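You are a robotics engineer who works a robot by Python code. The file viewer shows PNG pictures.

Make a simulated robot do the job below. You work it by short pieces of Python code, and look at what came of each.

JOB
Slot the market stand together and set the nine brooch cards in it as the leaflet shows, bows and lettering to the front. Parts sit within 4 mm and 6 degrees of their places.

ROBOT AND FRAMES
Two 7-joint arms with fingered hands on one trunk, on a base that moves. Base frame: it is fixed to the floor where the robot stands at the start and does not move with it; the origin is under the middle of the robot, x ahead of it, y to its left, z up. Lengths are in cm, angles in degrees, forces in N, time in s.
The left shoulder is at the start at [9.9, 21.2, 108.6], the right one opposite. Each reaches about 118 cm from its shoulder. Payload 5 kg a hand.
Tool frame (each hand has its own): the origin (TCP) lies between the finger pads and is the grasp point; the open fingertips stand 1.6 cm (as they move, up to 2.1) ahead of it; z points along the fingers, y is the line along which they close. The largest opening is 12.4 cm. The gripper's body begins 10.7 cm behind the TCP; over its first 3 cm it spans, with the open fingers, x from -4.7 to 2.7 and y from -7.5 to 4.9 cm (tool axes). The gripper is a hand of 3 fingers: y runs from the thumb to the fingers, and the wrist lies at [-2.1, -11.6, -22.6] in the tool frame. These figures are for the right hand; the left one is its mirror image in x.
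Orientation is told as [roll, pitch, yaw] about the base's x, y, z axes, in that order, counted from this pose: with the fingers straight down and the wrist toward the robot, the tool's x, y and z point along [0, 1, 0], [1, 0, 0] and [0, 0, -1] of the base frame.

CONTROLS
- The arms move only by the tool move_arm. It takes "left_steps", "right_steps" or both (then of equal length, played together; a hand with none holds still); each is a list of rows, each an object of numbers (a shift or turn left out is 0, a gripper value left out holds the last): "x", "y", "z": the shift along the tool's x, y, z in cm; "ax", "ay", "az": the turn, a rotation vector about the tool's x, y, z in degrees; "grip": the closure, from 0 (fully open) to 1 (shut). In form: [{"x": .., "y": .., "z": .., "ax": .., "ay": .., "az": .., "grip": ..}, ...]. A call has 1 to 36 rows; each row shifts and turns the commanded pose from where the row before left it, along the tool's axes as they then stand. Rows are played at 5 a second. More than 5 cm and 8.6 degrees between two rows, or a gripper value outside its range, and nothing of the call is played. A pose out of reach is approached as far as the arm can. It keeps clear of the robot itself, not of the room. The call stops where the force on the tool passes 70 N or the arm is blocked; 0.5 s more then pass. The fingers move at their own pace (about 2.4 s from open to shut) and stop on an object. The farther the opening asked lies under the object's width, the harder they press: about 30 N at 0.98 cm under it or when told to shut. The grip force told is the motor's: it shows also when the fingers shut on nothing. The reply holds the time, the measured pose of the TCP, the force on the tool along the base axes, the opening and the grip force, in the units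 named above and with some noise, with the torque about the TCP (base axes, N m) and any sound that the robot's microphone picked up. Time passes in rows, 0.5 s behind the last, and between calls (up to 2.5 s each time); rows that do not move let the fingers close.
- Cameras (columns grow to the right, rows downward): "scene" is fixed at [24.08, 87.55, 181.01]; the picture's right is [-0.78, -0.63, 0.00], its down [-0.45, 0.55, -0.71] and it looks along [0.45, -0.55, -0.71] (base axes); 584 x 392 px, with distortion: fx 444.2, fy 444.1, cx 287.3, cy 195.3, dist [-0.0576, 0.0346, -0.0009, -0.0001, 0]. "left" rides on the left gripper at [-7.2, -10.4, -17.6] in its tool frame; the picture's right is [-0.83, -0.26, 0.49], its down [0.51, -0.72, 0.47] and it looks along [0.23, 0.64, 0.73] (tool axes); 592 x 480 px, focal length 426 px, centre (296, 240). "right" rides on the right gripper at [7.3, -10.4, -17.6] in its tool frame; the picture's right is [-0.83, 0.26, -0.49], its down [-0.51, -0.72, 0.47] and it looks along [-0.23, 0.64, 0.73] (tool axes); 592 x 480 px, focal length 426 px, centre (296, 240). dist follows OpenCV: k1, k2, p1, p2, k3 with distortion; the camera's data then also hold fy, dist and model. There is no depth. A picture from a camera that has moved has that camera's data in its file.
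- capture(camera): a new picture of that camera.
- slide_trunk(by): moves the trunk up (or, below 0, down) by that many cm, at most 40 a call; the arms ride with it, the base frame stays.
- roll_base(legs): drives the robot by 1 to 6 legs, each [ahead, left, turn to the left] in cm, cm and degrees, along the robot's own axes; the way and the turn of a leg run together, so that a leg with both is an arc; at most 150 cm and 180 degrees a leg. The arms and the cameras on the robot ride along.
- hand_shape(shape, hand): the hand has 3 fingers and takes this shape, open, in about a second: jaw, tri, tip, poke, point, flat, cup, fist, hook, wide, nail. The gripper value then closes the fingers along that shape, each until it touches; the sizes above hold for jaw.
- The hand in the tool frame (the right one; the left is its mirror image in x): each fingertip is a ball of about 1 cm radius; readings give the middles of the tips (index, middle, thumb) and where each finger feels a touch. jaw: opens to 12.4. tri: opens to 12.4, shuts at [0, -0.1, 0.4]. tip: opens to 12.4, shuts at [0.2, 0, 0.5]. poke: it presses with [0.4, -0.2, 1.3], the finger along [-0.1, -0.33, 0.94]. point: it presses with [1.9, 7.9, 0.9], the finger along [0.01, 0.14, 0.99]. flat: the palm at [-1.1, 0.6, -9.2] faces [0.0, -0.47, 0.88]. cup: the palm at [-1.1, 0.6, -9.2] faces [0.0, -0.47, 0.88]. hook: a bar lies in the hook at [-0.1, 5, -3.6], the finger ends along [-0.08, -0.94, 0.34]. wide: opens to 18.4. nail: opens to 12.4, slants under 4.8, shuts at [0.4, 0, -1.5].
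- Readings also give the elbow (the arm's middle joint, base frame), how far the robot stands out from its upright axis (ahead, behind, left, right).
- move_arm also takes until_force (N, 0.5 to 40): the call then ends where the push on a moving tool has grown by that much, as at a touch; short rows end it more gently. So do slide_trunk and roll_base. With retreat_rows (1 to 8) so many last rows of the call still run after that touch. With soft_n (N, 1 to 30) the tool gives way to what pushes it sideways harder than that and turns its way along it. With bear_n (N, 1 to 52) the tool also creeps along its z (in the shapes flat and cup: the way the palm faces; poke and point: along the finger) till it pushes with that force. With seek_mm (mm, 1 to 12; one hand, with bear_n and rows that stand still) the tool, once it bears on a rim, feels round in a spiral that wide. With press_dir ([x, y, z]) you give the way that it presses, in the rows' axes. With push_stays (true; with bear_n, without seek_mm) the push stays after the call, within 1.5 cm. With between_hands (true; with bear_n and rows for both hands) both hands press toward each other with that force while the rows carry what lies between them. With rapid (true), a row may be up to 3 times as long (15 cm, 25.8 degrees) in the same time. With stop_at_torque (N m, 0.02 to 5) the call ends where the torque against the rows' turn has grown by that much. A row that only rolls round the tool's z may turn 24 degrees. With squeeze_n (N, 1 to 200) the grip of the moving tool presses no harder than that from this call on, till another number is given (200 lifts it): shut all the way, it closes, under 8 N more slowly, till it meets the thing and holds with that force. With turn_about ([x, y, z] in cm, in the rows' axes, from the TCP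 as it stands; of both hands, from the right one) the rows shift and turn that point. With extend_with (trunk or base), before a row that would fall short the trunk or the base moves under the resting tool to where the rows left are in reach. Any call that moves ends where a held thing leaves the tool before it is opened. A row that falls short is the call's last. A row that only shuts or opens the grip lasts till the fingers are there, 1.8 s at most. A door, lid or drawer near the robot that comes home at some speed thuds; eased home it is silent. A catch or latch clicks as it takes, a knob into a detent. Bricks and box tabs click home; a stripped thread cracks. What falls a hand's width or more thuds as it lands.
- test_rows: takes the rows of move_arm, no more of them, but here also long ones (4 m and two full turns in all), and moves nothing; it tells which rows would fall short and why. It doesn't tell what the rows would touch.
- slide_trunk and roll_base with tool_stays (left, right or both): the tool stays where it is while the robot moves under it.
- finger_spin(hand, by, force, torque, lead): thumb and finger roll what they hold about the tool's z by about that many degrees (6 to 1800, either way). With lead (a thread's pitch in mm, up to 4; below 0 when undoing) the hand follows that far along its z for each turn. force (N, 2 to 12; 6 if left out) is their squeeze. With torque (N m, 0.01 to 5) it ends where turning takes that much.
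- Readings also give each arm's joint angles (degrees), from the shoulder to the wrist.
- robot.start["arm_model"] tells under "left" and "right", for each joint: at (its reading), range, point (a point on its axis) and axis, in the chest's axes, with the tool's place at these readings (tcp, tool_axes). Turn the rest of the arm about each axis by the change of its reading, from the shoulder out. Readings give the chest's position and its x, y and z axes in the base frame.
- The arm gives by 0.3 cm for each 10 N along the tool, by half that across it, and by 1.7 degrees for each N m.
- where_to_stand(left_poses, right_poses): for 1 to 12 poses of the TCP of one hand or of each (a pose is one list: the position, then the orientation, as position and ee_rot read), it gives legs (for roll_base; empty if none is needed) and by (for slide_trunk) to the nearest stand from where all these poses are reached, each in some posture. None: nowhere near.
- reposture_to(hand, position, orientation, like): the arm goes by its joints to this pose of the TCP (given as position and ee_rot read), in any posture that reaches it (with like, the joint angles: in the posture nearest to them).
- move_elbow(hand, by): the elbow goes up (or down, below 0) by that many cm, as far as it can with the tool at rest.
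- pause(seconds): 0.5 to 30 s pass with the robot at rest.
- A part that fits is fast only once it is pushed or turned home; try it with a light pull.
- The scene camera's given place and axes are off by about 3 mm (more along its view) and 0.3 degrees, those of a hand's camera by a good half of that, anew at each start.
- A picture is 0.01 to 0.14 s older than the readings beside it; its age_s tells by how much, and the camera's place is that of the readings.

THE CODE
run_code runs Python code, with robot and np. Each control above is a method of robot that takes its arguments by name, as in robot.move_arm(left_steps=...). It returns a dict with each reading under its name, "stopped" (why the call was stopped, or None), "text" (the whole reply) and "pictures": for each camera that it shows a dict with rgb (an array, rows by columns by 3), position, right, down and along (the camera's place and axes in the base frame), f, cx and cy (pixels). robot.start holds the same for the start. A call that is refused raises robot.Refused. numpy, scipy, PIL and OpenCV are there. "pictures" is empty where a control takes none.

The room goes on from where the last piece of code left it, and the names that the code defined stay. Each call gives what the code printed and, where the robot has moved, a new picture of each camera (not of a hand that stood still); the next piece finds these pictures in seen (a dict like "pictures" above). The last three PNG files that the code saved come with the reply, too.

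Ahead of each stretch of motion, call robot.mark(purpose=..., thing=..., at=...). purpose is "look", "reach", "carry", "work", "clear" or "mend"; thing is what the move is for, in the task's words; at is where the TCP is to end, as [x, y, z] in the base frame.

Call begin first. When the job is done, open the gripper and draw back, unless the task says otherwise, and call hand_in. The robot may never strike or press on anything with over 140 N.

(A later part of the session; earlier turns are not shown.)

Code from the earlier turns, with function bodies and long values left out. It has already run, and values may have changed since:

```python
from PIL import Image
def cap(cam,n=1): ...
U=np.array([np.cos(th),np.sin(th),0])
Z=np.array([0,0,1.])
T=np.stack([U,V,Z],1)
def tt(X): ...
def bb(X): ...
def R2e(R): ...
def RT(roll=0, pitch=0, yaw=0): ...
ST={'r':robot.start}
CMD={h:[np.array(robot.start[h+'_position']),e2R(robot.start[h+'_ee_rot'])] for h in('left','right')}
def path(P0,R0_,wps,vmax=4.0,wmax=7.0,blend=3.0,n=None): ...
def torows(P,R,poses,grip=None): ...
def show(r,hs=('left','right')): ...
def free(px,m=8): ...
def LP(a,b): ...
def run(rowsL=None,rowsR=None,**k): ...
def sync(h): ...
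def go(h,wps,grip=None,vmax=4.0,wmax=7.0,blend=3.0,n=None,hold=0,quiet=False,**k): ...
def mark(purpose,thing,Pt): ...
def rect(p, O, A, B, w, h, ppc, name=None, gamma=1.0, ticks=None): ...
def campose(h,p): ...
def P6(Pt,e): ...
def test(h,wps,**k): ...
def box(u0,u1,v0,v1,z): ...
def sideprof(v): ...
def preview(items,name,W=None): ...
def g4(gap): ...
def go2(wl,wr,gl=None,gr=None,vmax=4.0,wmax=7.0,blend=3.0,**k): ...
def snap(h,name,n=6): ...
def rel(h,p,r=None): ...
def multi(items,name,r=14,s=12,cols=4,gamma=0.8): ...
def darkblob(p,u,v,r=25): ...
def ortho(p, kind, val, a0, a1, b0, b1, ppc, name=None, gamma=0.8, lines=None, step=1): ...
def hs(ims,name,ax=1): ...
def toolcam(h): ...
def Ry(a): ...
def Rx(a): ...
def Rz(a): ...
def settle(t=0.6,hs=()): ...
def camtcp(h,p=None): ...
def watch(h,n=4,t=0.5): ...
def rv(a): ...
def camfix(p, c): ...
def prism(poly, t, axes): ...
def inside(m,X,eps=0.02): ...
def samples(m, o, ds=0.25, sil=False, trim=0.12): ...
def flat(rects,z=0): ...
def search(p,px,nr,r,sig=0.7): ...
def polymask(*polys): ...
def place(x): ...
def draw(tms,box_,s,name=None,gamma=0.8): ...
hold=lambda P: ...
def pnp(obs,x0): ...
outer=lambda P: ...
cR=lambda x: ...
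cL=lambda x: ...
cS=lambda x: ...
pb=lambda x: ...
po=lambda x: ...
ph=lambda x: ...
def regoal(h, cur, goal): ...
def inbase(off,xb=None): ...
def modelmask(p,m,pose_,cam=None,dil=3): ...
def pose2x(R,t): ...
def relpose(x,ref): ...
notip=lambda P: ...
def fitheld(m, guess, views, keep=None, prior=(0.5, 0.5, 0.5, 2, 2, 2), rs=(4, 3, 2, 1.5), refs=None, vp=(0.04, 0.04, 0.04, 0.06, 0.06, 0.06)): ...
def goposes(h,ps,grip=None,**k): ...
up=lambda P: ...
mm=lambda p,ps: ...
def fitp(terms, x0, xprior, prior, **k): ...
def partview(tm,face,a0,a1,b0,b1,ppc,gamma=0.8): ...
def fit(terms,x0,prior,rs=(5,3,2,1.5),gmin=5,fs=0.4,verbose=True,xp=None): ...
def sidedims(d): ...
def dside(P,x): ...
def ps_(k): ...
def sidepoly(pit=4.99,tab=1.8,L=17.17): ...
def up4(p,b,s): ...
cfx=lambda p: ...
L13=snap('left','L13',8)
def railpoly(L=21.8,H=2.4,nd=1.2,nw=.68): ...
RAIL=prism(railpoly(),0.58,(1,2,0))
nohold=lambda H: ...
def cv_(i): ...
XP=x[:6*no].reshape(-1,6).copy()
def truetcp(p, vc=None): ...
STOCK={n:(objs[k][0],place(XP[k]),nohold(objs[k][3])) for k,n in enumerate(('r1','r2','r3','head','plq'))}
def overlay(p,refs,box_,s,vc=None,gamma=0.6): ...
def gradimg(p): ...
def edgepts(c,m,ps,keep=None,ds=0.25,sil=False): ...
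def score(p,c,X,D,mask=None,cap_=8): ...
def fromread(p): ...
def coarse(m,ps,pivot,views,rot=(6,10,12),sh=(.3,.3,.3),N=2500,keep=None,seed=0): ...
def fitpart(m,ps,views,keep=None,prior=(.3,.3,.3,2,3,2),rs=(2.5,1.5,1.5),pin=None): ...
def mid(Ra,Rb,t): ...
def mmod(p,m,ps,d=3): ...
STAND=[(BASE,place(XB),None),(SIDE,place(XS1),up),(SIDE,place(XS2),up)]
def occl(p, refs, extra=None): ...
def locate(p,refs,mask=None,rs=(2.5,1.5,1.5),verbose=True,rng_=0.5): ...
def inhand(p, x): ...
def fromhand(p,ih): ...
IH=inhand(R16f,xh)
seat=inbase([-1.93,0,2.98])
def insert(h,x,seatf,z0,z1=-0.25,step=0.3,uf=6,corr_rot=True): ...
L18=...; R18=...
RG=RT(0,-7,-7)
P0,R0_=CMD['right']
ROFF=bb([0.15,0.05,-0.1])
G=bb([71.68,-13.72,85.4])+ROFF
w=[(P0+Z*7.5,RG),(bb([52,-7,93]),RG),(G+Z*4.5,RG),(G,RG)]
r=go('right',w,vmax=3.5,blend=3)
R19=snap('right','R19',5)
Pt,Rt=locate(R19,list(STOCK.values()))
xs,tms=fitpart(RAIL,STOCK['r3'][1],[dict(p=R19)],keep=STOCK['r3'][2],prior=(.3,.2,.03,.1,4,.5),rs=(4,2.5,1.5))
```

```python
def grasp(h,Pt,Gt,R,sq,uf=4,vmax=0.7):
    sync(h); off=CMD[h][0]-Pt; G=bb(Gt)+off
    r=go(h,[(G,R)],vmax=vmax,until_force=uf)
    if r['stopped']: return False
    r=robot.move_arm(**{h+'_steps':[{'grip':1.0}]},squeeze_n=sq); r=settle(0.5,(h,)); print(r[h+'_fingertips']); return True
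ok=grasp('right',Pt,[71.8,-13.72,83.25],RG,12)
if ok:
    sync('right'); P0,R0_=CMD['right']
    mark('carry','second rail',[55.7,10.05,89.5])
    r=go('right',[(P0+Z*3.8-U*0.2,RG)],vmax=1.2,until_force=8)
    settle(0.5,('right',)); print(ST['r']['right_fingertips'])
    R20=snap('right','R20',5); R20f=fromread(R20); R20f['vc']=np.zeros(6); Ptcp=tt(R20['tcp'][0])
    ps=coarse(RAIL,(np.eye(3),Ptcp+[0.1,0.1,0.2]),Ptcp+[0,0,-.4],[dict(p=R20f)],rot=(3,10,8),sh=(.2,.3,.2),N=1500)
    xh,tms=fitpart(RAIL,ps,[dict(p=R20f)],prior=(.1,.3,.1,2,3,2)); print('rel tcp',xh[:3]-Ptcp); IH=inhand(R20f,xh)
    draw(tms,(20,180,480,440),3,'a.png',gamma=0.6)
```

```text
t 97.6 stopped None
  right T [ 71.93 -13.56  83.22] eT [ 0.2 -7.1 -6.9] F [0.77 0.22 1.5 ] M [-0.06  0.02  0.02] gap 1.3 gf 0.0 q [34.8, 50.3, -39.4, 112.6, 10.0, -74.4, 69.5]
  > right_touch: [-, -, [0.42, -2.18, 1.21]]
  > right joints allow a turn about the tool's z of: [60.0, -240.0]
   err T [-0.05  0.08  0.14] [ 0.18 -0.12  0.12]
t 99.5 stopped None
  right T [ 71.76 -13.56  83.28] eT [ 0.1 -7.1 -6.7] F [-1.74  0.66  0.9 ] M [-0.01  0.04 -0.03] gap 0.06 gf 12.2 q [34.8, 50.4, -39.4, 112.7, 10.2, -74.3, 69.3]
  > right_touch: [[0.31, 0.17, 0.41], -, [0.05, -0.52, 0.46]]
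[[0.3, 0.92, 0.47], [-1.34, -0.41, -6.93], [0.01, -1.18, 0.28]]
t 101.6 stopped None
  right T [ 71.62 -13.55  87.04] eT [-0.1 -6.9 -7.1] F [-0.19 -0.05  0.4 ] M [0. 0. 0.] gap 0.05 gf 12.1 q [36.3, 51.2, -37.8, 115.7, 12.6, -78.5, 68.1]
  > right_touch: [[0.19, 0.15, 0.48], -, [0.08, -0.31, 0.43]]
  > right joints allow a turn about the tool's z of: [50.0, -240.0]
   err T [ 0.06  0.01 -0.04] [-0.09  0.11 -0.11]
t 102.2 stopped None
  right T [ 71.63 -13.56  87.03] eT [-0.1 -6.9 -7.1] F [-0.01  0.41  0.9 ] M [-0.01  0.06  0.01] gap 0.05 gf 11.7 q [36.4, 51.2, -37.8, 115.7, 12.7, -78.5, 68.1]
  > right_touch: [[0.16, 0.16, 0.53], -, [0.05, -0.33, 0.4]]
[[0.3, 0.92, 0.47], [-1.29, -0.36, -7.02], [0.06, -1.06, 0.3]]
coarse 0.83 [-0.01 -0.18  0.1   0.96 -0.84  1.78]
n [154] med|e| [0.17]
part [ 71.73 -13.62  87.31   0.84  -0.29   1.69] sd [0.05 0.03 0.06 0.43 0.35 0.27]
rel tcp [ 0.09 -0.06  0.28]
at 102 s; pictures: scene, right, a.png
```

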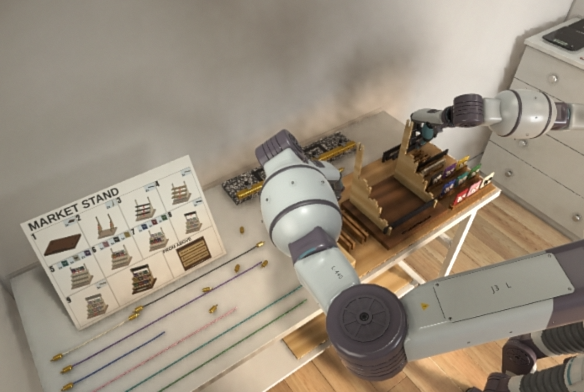

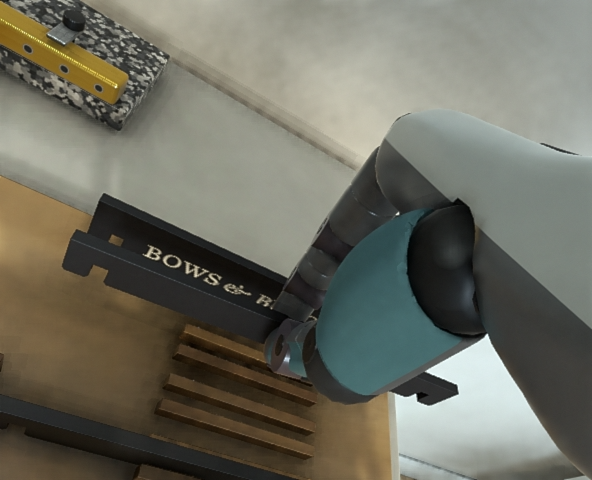

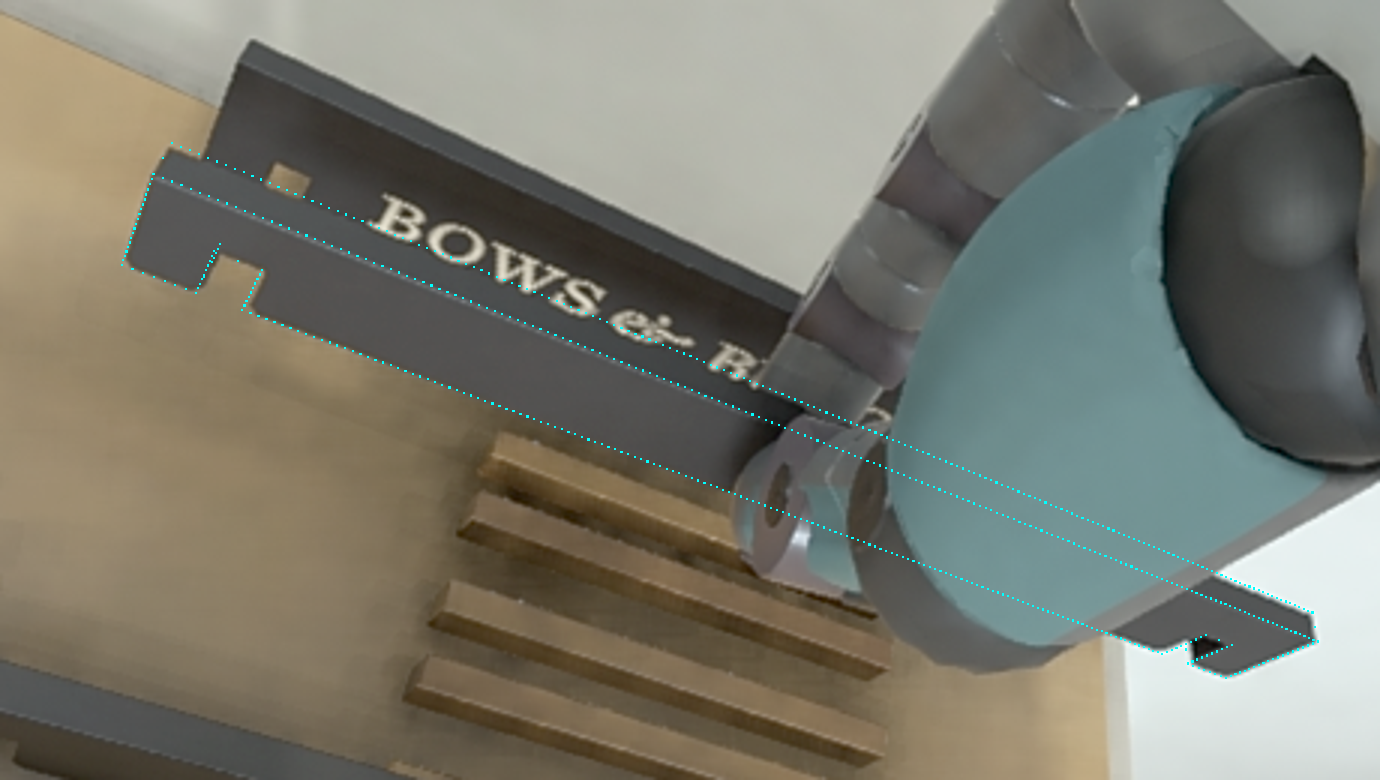

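```python
ROFF=bb([0.12,0.0,-0.18])
def railseat(k): return lambda z:inbase([-1.88+4.99*k,0,2.95+3.98*k+z])
def measure_rail(k,IH,m=RAIL,seatf=None,keepL=None):
    seat=(seatf or railseat(k))(0)
    Rp=snap('right','tmpR',6); Lp=snap('left','tmpL',6); Lp['hm']=L13['hm']; Lp['vc']=L13['vc']
    locate(Rp,STAND,mask=mmod(Rp,m,fromhand(Rp,IH),6)); g0=fromhand(Rp,IH); print('pred',relpose(pose2x(*g0),seat))
    xh,tms=fitpart(m,g0,[dict(p=Rp),dict(p=Lp,keep=keepL or (lambda P:(P[:,1]>2.3)))],prior=(.2,.2,.2,1,2,1),rs=(3,2,1.5)); print('rel',relpose(xh,seat))
    hs([overlay(Rp,[(m,place(xh),None)]+STAND[1:3],(40,150,480,460),2.4,Rp['vc']),overlay(Lp,[(m,place(xh),None)]+STAND[1:3],(220,0,460,210),3.5,Lp['vc'])],'a.png')
    return xh,Rp,Lp
sync('right'); P0,R0_=CMD['right']
P1,R1_=regoal('right',place(xh),railseat(1)(2.9)); P1=P1+ROFF; print(tt(P1),R2e(T.T@R1_))
w=[(bb([69,-14,94]),mid(R0_,R1_,.4)),(bb([55.6,-14,95]),R1_),(bb([55.3,6,94.8]),R1_),(P1+Z*1.2,R1_),(P1,R1_)]
r=go('right',w,vmax=3.0,blend=2.5)
settle(0.7,('right',))
xh,R21,L21=measure_rail(1,IH)
```

```text
[55.77 10.12 92.17] [-1.08 -6.82 -8.7 ]
t 106.1 stopped None
  right T [55.76 10.23 92.09] eT [-1.  -6.9 -8.5] F [-0.41 -0.01 -0.8 ] M [0.02 0.02 0.01] gap 0.1 gf 11.8 q [45.6, 25.5, -55.8, 125.0, -4.5, -112.7, 74.9]
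  > right_touch: [[0.35, 0.18, 0.34], -, [0.18, -0.43, 0.34]]
  > right joints allow a turn about the tool's z of: [0.0, -290.0]
   err T [-0.01  0.11 -0.08] [ 0.07 -0.09  0.21]
t 106.8 stopped None
  right T [55.76 10.25 92.08] eT [-1.  -6.9 -8.5] F [-0.27  0.24  0.4 ] M [0. 0. 0.] gap 0.1 gf 12.1 q [45.5, 25.5, -55.8, 125.1, -4.5, -112.6, 74.9]
  > right_touch: [[0.26, 0.14, 0.37], -, [0.21, -0.42, 0.39]]
n [84, 60, 224, 135] med|e| [0.23, 0.48, 0.47, 0.46]
score 0.68 vc [ 0.12 -0.05 -0.05 -0.31 -0.13  0.16] true [55.7  10.14 92.39] [-0.88 -6.54 -8.81] true-reading [-0.06 -0.12  0.31]
pred (array([0.05, 0.01, 2.94]), array([ 0.24,  0.24, -0.08]))
n [51, 64] med|e| [0.62, 0.86]
part [55.74 10.22 92.75  0.16  1.33  0.03] sd [0.03 0.02 0.04 0.25 0.7  0.14]
rel (array([-0.01,  0.15,  3.03]), array([0.28, 1.41, 0.06]))
at 107 s; pictures: scene, right, a.png
```

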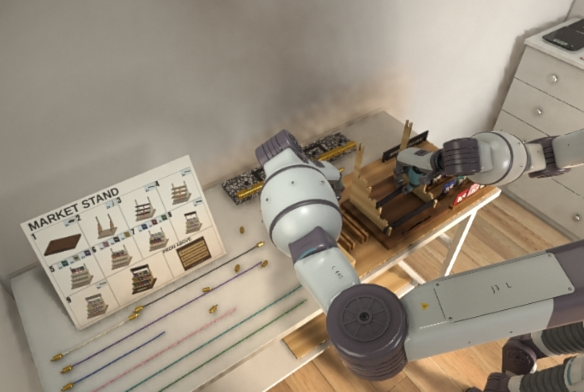

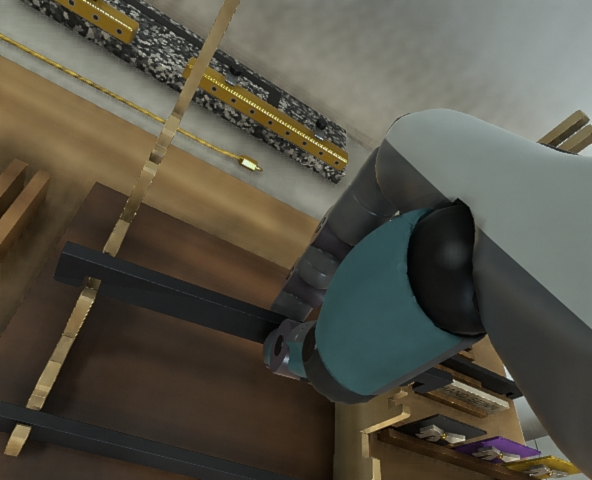

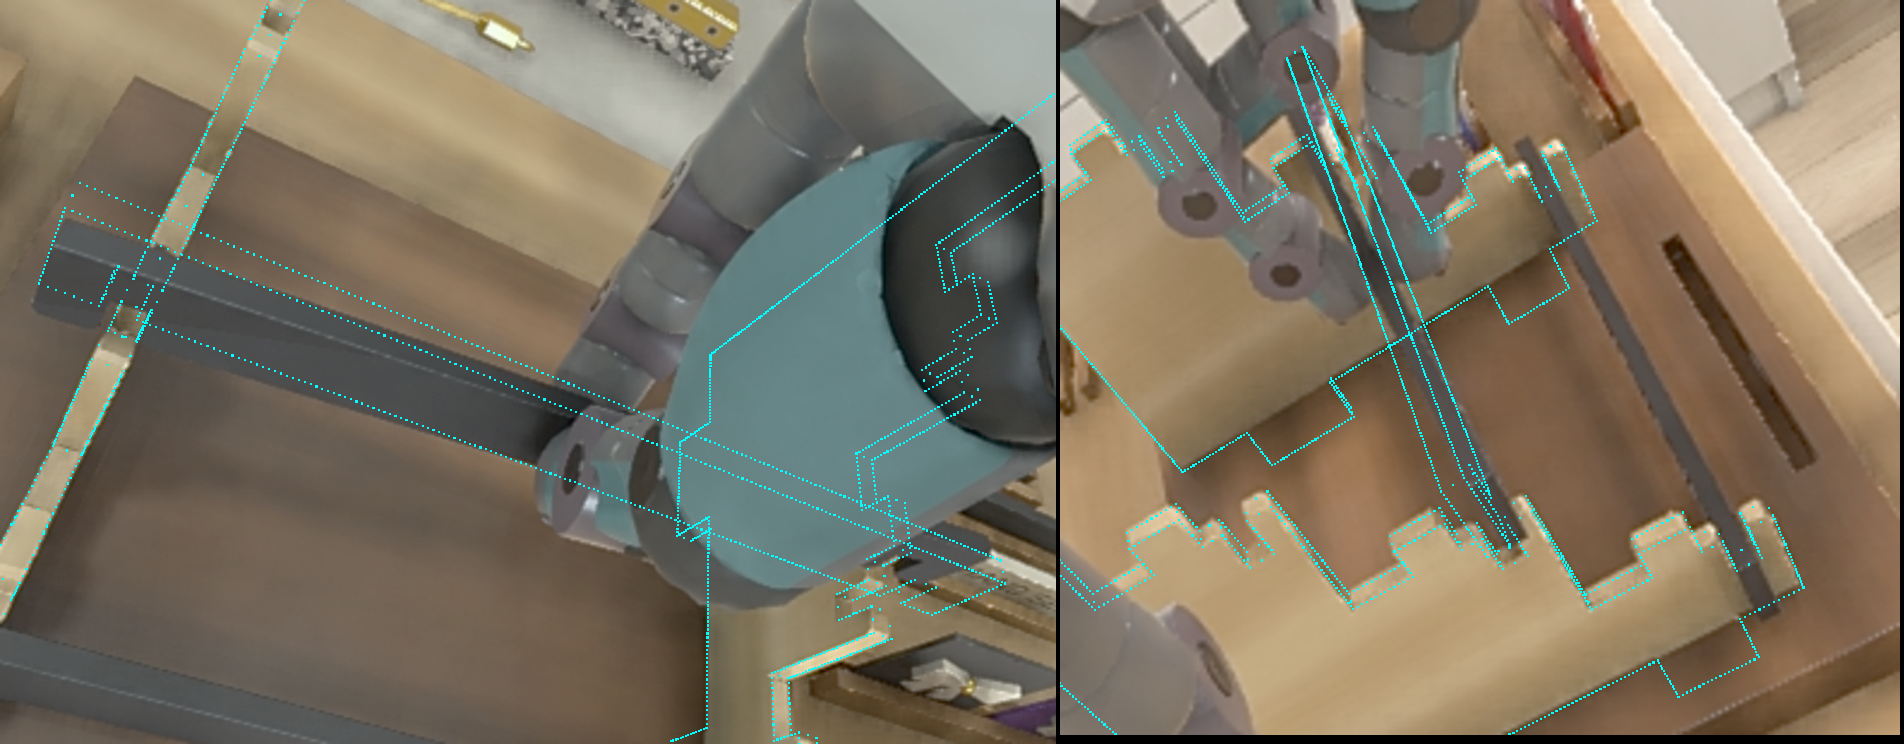

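```python
def measure_rail(k,IH,m=RAIL,seatf=None,keepL=None,pics=None,boxL=(220,0,460,210),rot=(3,6,7)):
    seat=(seatf or railseat(k))(0)
    if pics: Rp,Lp=pics
    else: Rp=snap('right','tmpR',6); Lp=snap('left','tmpL',6); Lp['hm']=L13['hm']; Lp['vc']=L13['vc']
    locate(Rp,STAND,mask=mmod(Rp,m,fromhand(Rp,IH),14)); g0=fromhand(Rp,IH)
    vs=[dict(p=Rp),dict(p=Lp,keep=keepL or (lambda P:(P[:,1]>2.3)))]
    g0=coarse(m,g0,g0[1]+[0,0,-.6],vs,rot=rot,sh=(.2,.2,.2),N=1500)
    xh,tms=fitpart(m,g0,vs,prior=(.2,.2,.2,1,2,1),rs=(2,1.5)); print('rel',relpose(xh,seat))
    hs([overlay(Rp,[(m,place(xh),None)]+STAND[1:3],(40,150,480,460),2.4,Rp['vc']),overlay(Lp,[(m,place(xh),None)]+STAND[1:3],boxL,3.5,Lp['vc'])],'a.png')
    return xh,Rp,Lp
xh,R21,L21=measure_rail(1,IH,pics=(R21,L21)); print(ST['r']['right_fingertips'])
```

```text
n [75, 54, 215, 134] med|e| [0.24, 0.46, 0.47, 0.46]
score 0.69 vc [ 0.11 -0.04 -0.05 -0.3  -0.13  0.16] true [55.7  10.14 92.38] [-0.88 -6.55 -8.81] true-reading [-0.06 -0.12  0.3 ]
coarse 0.79 [ 0.07  0.09 -0.09 -1.37 -2.96  3.32]
n [131, 92] med|e| [0.18, 0.25]
part [55.82 10.18 92.48 -0.09 -2.44  3.41] sd [0.01 0.01 0.03 0.19 0.27 0.07]
rel (array([0.08, 0.11, 2.76]), array([ 0.03, -2.36,  3.44]))
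[[0.48, 0.83, 0.42], [-1.29, -0.36, -7.02], [0.09, -1.2, 0.47]]
at 107 s; pictures: a.png
```

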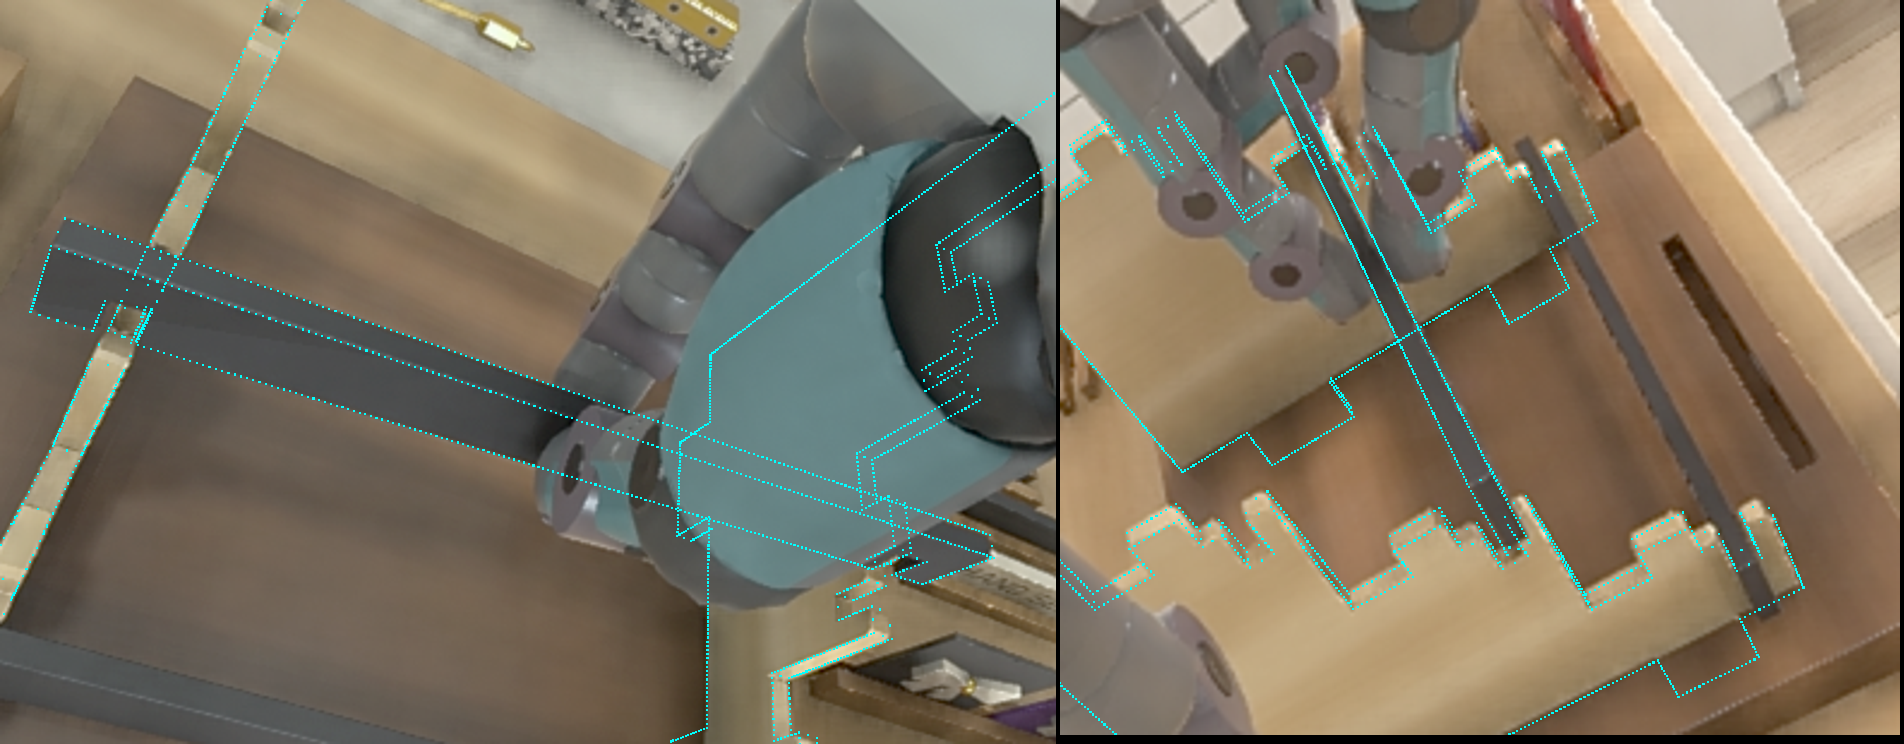

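```python
def adjust(h,x,goal,**k):
    sync(h); P1,R1_=regoal(h,place(x),goal); r=go(h,[(P1,R1_)],vmax=0.6,wmax=2.0,**k); settle(0.5); return r
adjust('right',xh,railseat(1)(2.65)); IH=inhand(R21,xh)
xh,R22,L22=measure_rail(1,IH,rot=(2,3,3)); d,a=relpose(xh,railseat(1)(0))
if abs(d[0])<0.3 and abs(d[1])<0.3 and abs(a[2])<1.2:
    insert('right',xh,railseat(1),min(d[2],2.6))
    R18=snap('right','R18',6); L18=snap('left','L18',6)
    hs([up4(R18,(40,190,460,450),2.5),up4(L18,(290,0,460,210),4)],'b.png')
```

```text
t 108.4 stopped None
  right T [55.83  9.99 91.93] eT [ -1.8  -4.5 -12.2] F [ 0.    0.73 -0.6 ] M [0.05 0.02 0.01] gap 0.02 gf 12.2 q [41.1, 20.8, -49.4, 123.8, -8.6, -115.5, 69.9]
  > right_touch: [[0.16, 0.2, 0.51], -, [0.09, -0.41, 0.39]]
  > right joints allow a turn about the tool's z of: [0.0, -290.0]
   err T [ 0.16 -0.15 -0.04] [-0.33  0.16 -0.33]
n [82, 77, 222, 174] med|e| [0.17, 0.33, 0.55, 0.37]
score 0.71 vc [ 0.03  0.07 -0.04 -0.18  0.03 -0.01] true [55.65  9.93 92.1 ] [ -1.7   -4.37 -12.35] true-reading [-0.18 -0.07  0.14]
coarse 0.74 [-0.01 -0.06 -0.1  -0.14 -1.07 -2.86]
n [148, 125] med|e| [0.17, 0.44]
part [55.76  9.91 92.14 -0.64 -0.95 -2.95] sd [0.01 0.02 0.02 0.16 0.25 0.08]
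rel (array([ 0.01, -0.16,  2.41]), array([-0.53, -0.87, -2.93]))
at 109 s; pictures: scene, right, a.png
```

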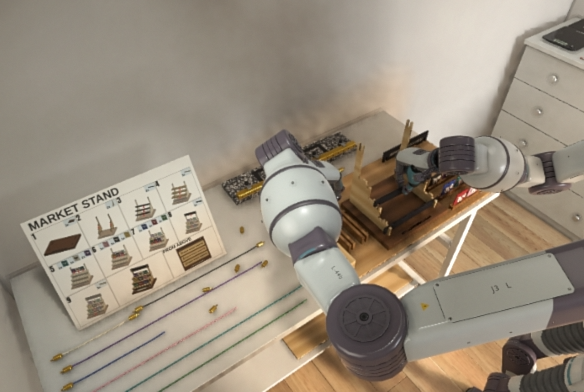

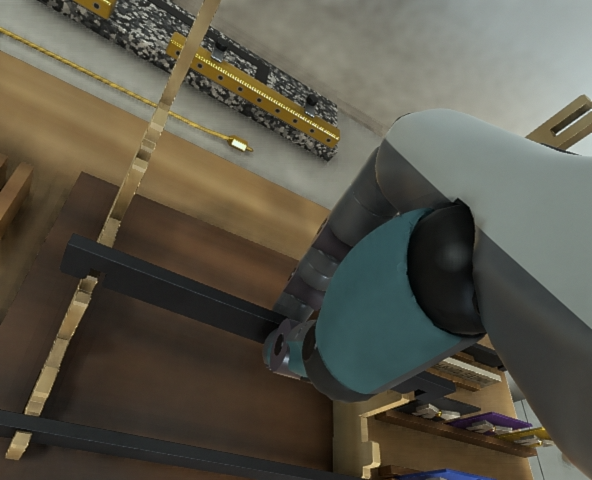

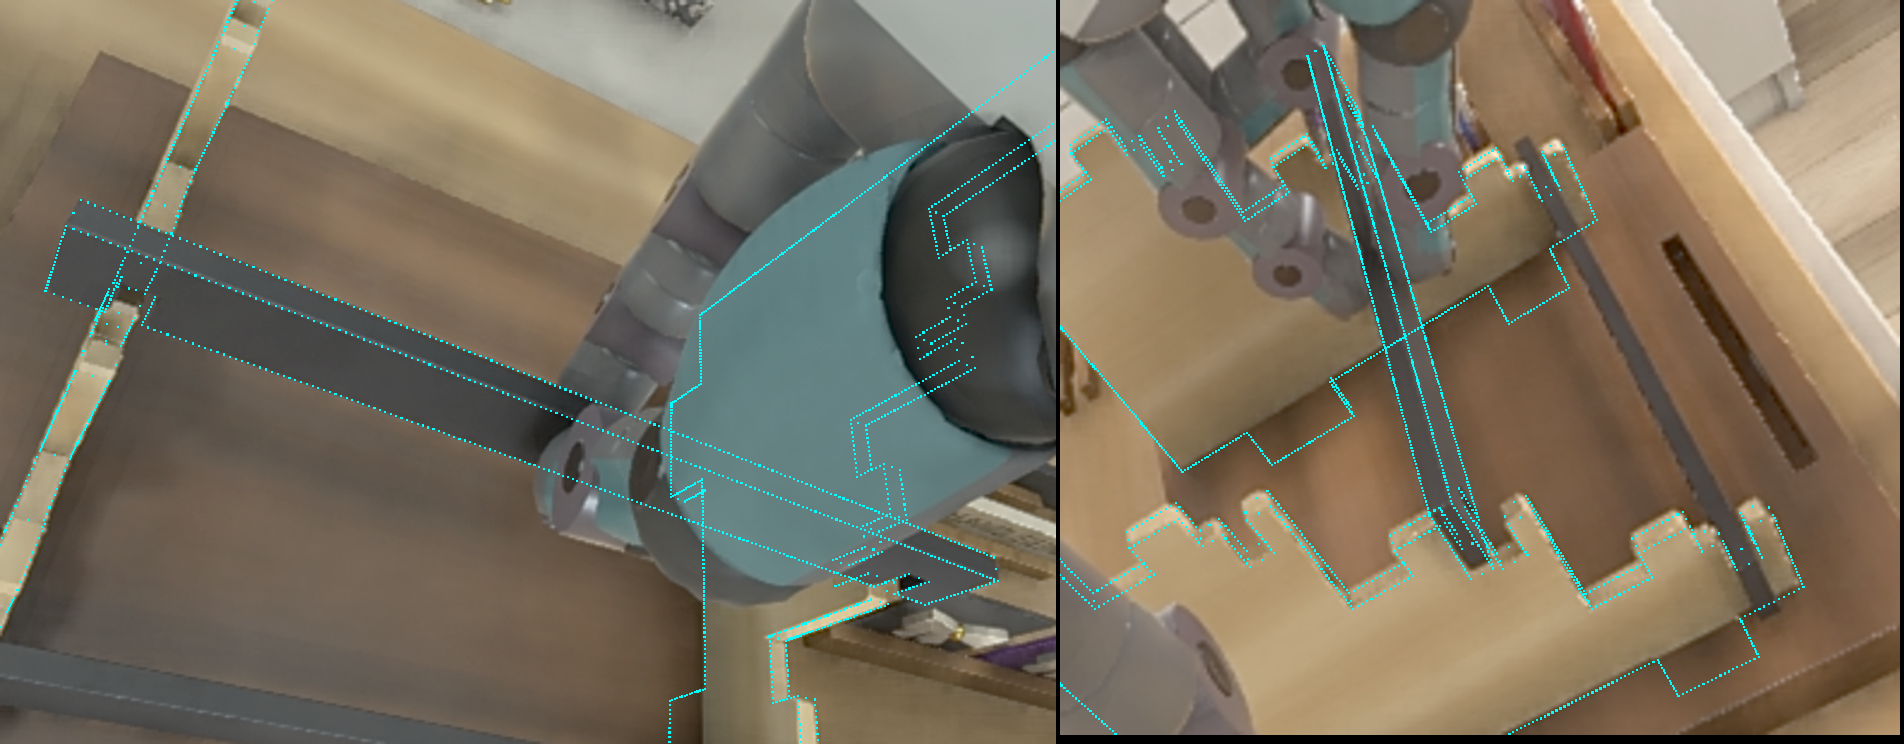

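```python
ims=[]
for i in range(6):
    r=robot.pause(seconds=0.5+0.07*i); ST['r']=r; p=cap('right',1); print(r['time_s'],r['right_fingertips'],r['right_grasp_force'],r['right_finger_gap'],r['right_touch'])
    ims.append(up4({'rgb':(255*(p['rgb']/255)**.6).astype(np.uint8)},(40,215,130,300),3.3))
hs(ims,'a.png')
```

```text
109.4 [[0.3, 0.9, 0.51], [-1.29, -0.36, -7.02], [0.09, -1.2, 0.47]] 12.5 0.02 [[0.16, 0.27, 0.5], None, [0.1, -0.42, 0.38]]
110.0 [[0.3, 0.9, 0.51], [-1.29, -0.36, -7.02], [0.09, -1.2, 0.47]] 12.1 0.02 [[0.23, 0.25, 0.5], None, [0.1, -0.44, 0.42]]
110.6 [[0.3, 0.9, 0.51], [-1.29, -0.36, -7.02], [0.09, -1.2, 0.47]] 12.4 0.02 [[0.21, 0.15, 0.53], None, [0.1, -0.35, 0.42]]
111.3 [[0.3, 0.9, 0.51], [-1.29, -0.36, -7.02], [0.09, -1.2, 0.47]] 11.4 0.02 [[0.26, 0.25, 0.58], None, [0.1, -0.41, 0.43]]
112.1 [[0.3, 0.9, 0.51], [-1.29, -0.36, -7.02], [0.09, -1.2, 0.47]] 11.9 0.02 [[0.15, 0.16, 0.53], None, [0.13, -0.4, 0.41]]
113.0 [[0.3, 0.9, 0.51], [-1.29, -0.36, -7.02], [0.09, -1.2, 0.47]] 12.2 0.02 [[0.17, 0.19, 0.5], None, [0.09, -0.36, 0.48]]
at 113 s; pictures: scene, a.png
```

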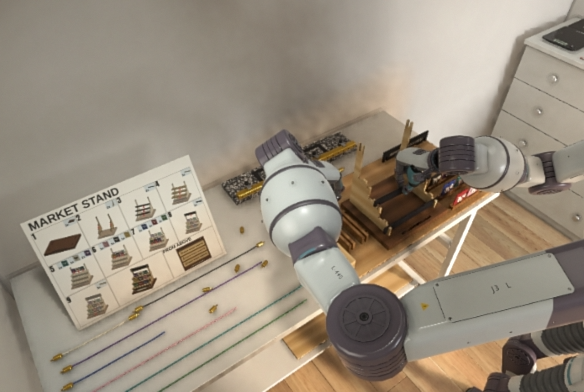

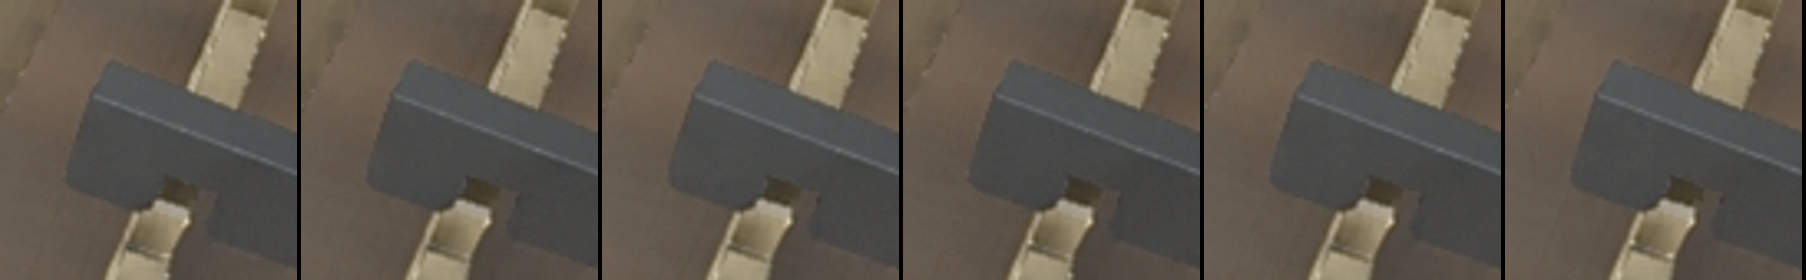

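```python
adjust('right',xh,railseat(1)(2.7)); IH=inhand(R22,xh); print(ST['r']['right_fingertips'])
xh,R22,L22=measure_rail(1,IH,rot=(2,3,4)); d,a=relpose(xh,railseat(1)(0))
if abs(d[0])<0.3 and abs(d[1])<0.3 and abs(a[2])<1.3:
    insert('right',xh,railseat(1),min(d[2],2.6))
    R18=snap('right','R18',6); L18=snap('left','L18',6)
    hs([up4(R18,(40,190,460,450),2.5),up4(L18,(290,0,460,210),4)],'b.png')
```

```text
t 114.2 stopped None
  right T [55.77 10.12 92.43] eT [-1.2 -3.7 -9.4] F [-0.15  0.17  0.7 ] M [0.04 0.02 0.01] gap 0.02 gf 12.0 q [41.1, 21.5, -48.6, 124.6, -6.3, -113.6, 68.2]
  > right_touch: [[0.19, 0.19, 0.51], -, [0.06, -0.42, 0.47]]
  > right joints allow a turn about the tool's z of: [0.0, -280.0]
   err T [-0.02 -0.04  0.18] [ 0.23 -0.09 -0.08]
[[0.3, 0.9, 0.51], [-1.29, -0.36, -7.02], [0.09, -1.2, 0.47]]
n [78, 82, 219, 162] med|e| [0.22, 0.32, 0.44, 0.39]
score 0.72 vc [ 0.16 -0.05  0.02 -0.36 -0.2   0.02] true [55.68 10.04 92.49] [-0.96 -3.3  -9.45] true-reading [-0.1  -0.09  0.07]
coarse 0.79 [ 0.01 -0.02 -0.02 -0.47 -0.31 -0.03]
n [150, 123] med|e| [0.18, 0.27]
part [55.77 10.03 92.56 -0.05 -0.03 -0.02] sd [0.01 0.01 0.02 0.14 0.25 0.07]
rel (array([ 0.03, -0.04,  2.83]), array([0.07, 0.04, 0.01]))
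t 117.4 stopped None
  right T [55.78 10.14 89.44] eT [-1.1 -3.7 -9.4] F [0.91 0.46 4.9 ] M [ 0.02 -0.    0.01] gap 0.02 gf 11.9 q [39.0, 21.9, -49.2, 122.7, -7.6, -110.2, 69.2]
  > right_touch: [[0.21, 0.22, 0.53], -, [0.11, -0.37, 0.41]]
  > right joints allow a turn about the tool's z of: [60.0, -280.0]
t 117.9 stopped None
  right T [55.78 10.13 89.43] eT [-1.1 -3.7 -9.4] F [0.56 0.99 5.2 ] M [ 0.01 -0.02 -0.01] gap 0.02 gf 11.5 q [39.0, 22.0, -49.2, 122.8, -7.6, -110.2, 69.2]
  > right_touch: [[0.21, 0.24, 0.49], -, [0.12, -0.35, 0.4]]
TCP - seated [ 0.03 -0.02 -0.16]
at 118 s; pictures: scene, right, a.png, b.png
```

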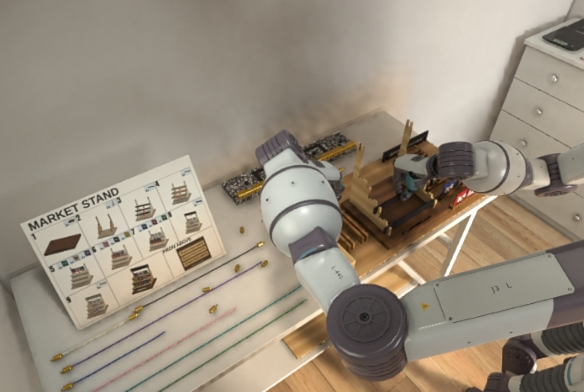

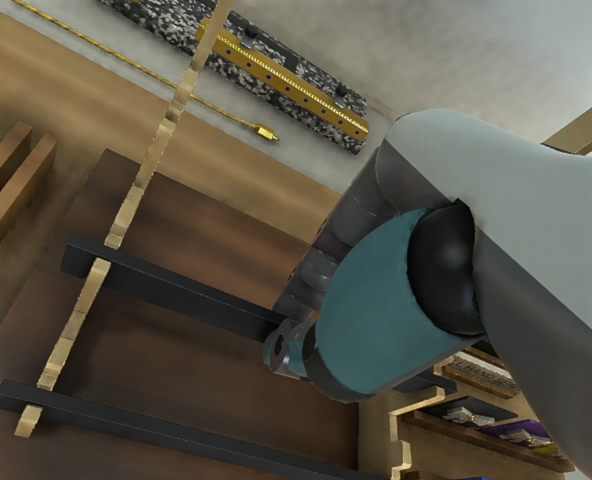

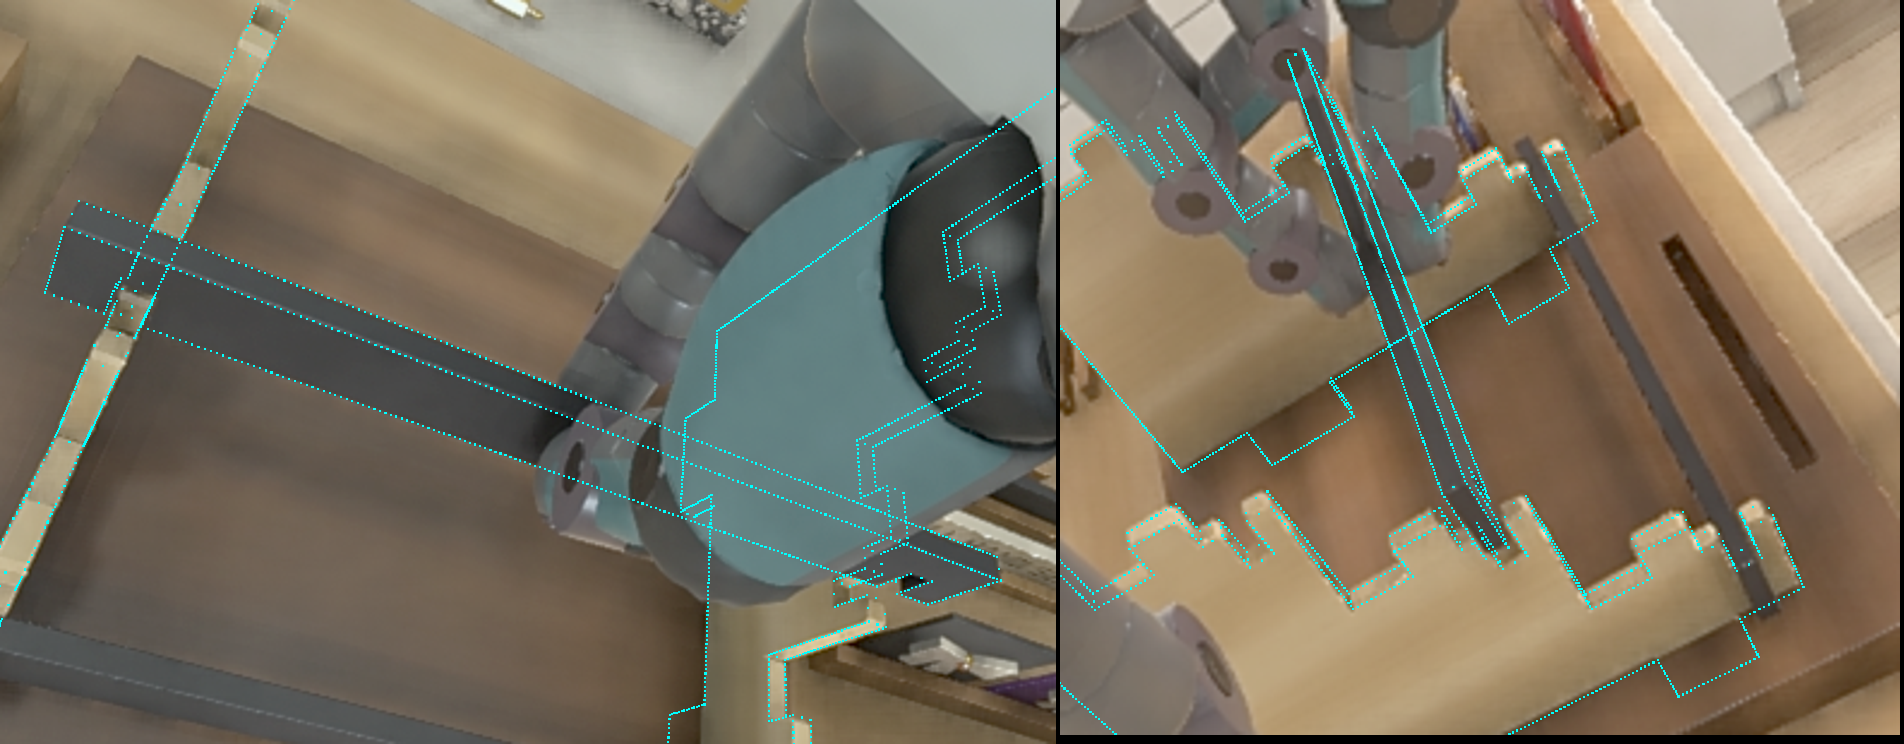

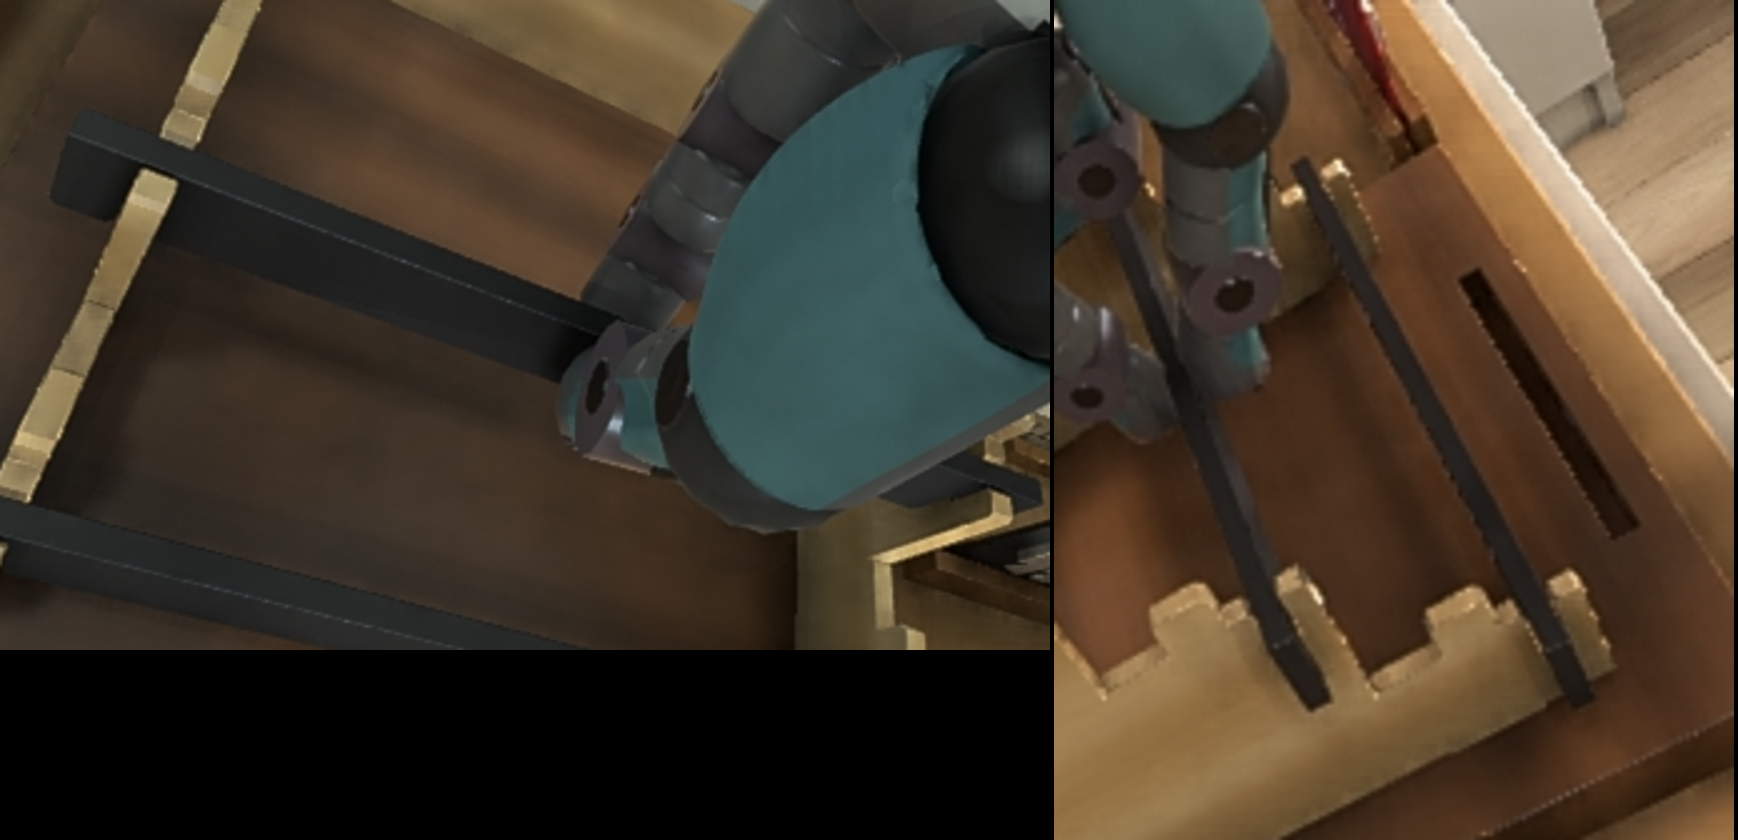

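```python
print(tt(ST['r']['right_elbow']))
STAND.append((RAIL,railseat(1)(0),None)); del STOCK['r3']
RG=RT(0,2,-7)
mark('clear','second rail',[55.5,10,96.5])
r=robot.move_arm(right_steps=[{'grip':g4(1.2)}]); show(r,('right',)); sync('right'); P0,R0_=CMD['right']
mark('reach','third rail',[65.8,-13.7,83.3])
G=bb([65.85,-13.72,85.9])+ROFF
w=[(P0+Z*7.5,mid(R0_,RG,.3)),(bb([55.5,-7,97]),mid(R0_,RG,.7)),(G+Z*4.5,RG),(G,RG)]
n=len(path(*CMD['right'],w,3.5,7,3))
r=go('right',w,vmax=3.5,blend=3,grip=[g4(1.2)]*6+[g4(0.8)]*(n-6))
settle(0.6,('right',)); print(ST['r']['right_fingertips'])
R19=snap('right','R19',5); Pt,Rt=locate(R19,list(STOCK.values()))
Image.fromarray(overlay(R19,list(STOCK.values()),(0,100,460,480),3,R19['vc'])).save('a.png')
```

```text
[ 32.72 -28.55  93.33]
t 120.3 stopped None
  right T [55.77 10.13 89.47] eT [-1.1 -3.7 -9.4] F [-0.39  1.03 -0.6 ] M [ 0.01  0.   -0.02] gap 1.09 gf 0.0 q [39.0, 21.9, -49.1, 122.8, -7.6, -110.4, 69.2]
  > right joints allow a turn about the tool's z of: [60.0, -280.0]
t 124.1 stopped None
  right T [ 66.   -13.71  85.62] eT [-0.2  2.1 -7.1] F [-0.2  -0.78  0.5 ] M [ 0.01  0.01 -0.01] gap 0.81 gf 0.0 q [19.3, 21.0, -4.3, 119.2, 3.5, -90.5, 32.7]
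  > right joints allow a turn about the tool's z of: [100.0, -240.0]
   err T [ 0.03  0.01 -0.1 ] [-0.19  0.12 -0.09]
t 124.7 stopped None
  right T [ 66.01 -13.7   85.64] eT [-0.1  1.9 -7. ] F [ 0.24 -1.59  0.  ] M [-0.02 -0.02 -0.06] gap 0.81 gf 0.1 q [19.3, 21.0, -4.3, 119.2, 3.5, -90.5, 32.7]
[[0.28, 1.33, 0.48], [-1.31, -0.39, -5.76], [-0.01, -1.51, 0.39]]
n [138, 143, 117] med|e| [0.15, 0.23, 0.12]
score 0.85 vc [ 0.1   0.07 -0.1   0.01  0.01 -0.03] true [ 65.87 -13.69  85.69] [-0.    2.01 -7.08] true-reading [-0.13  0.01  0.05]
at 125 s; pictures: scene, right, a.png
```

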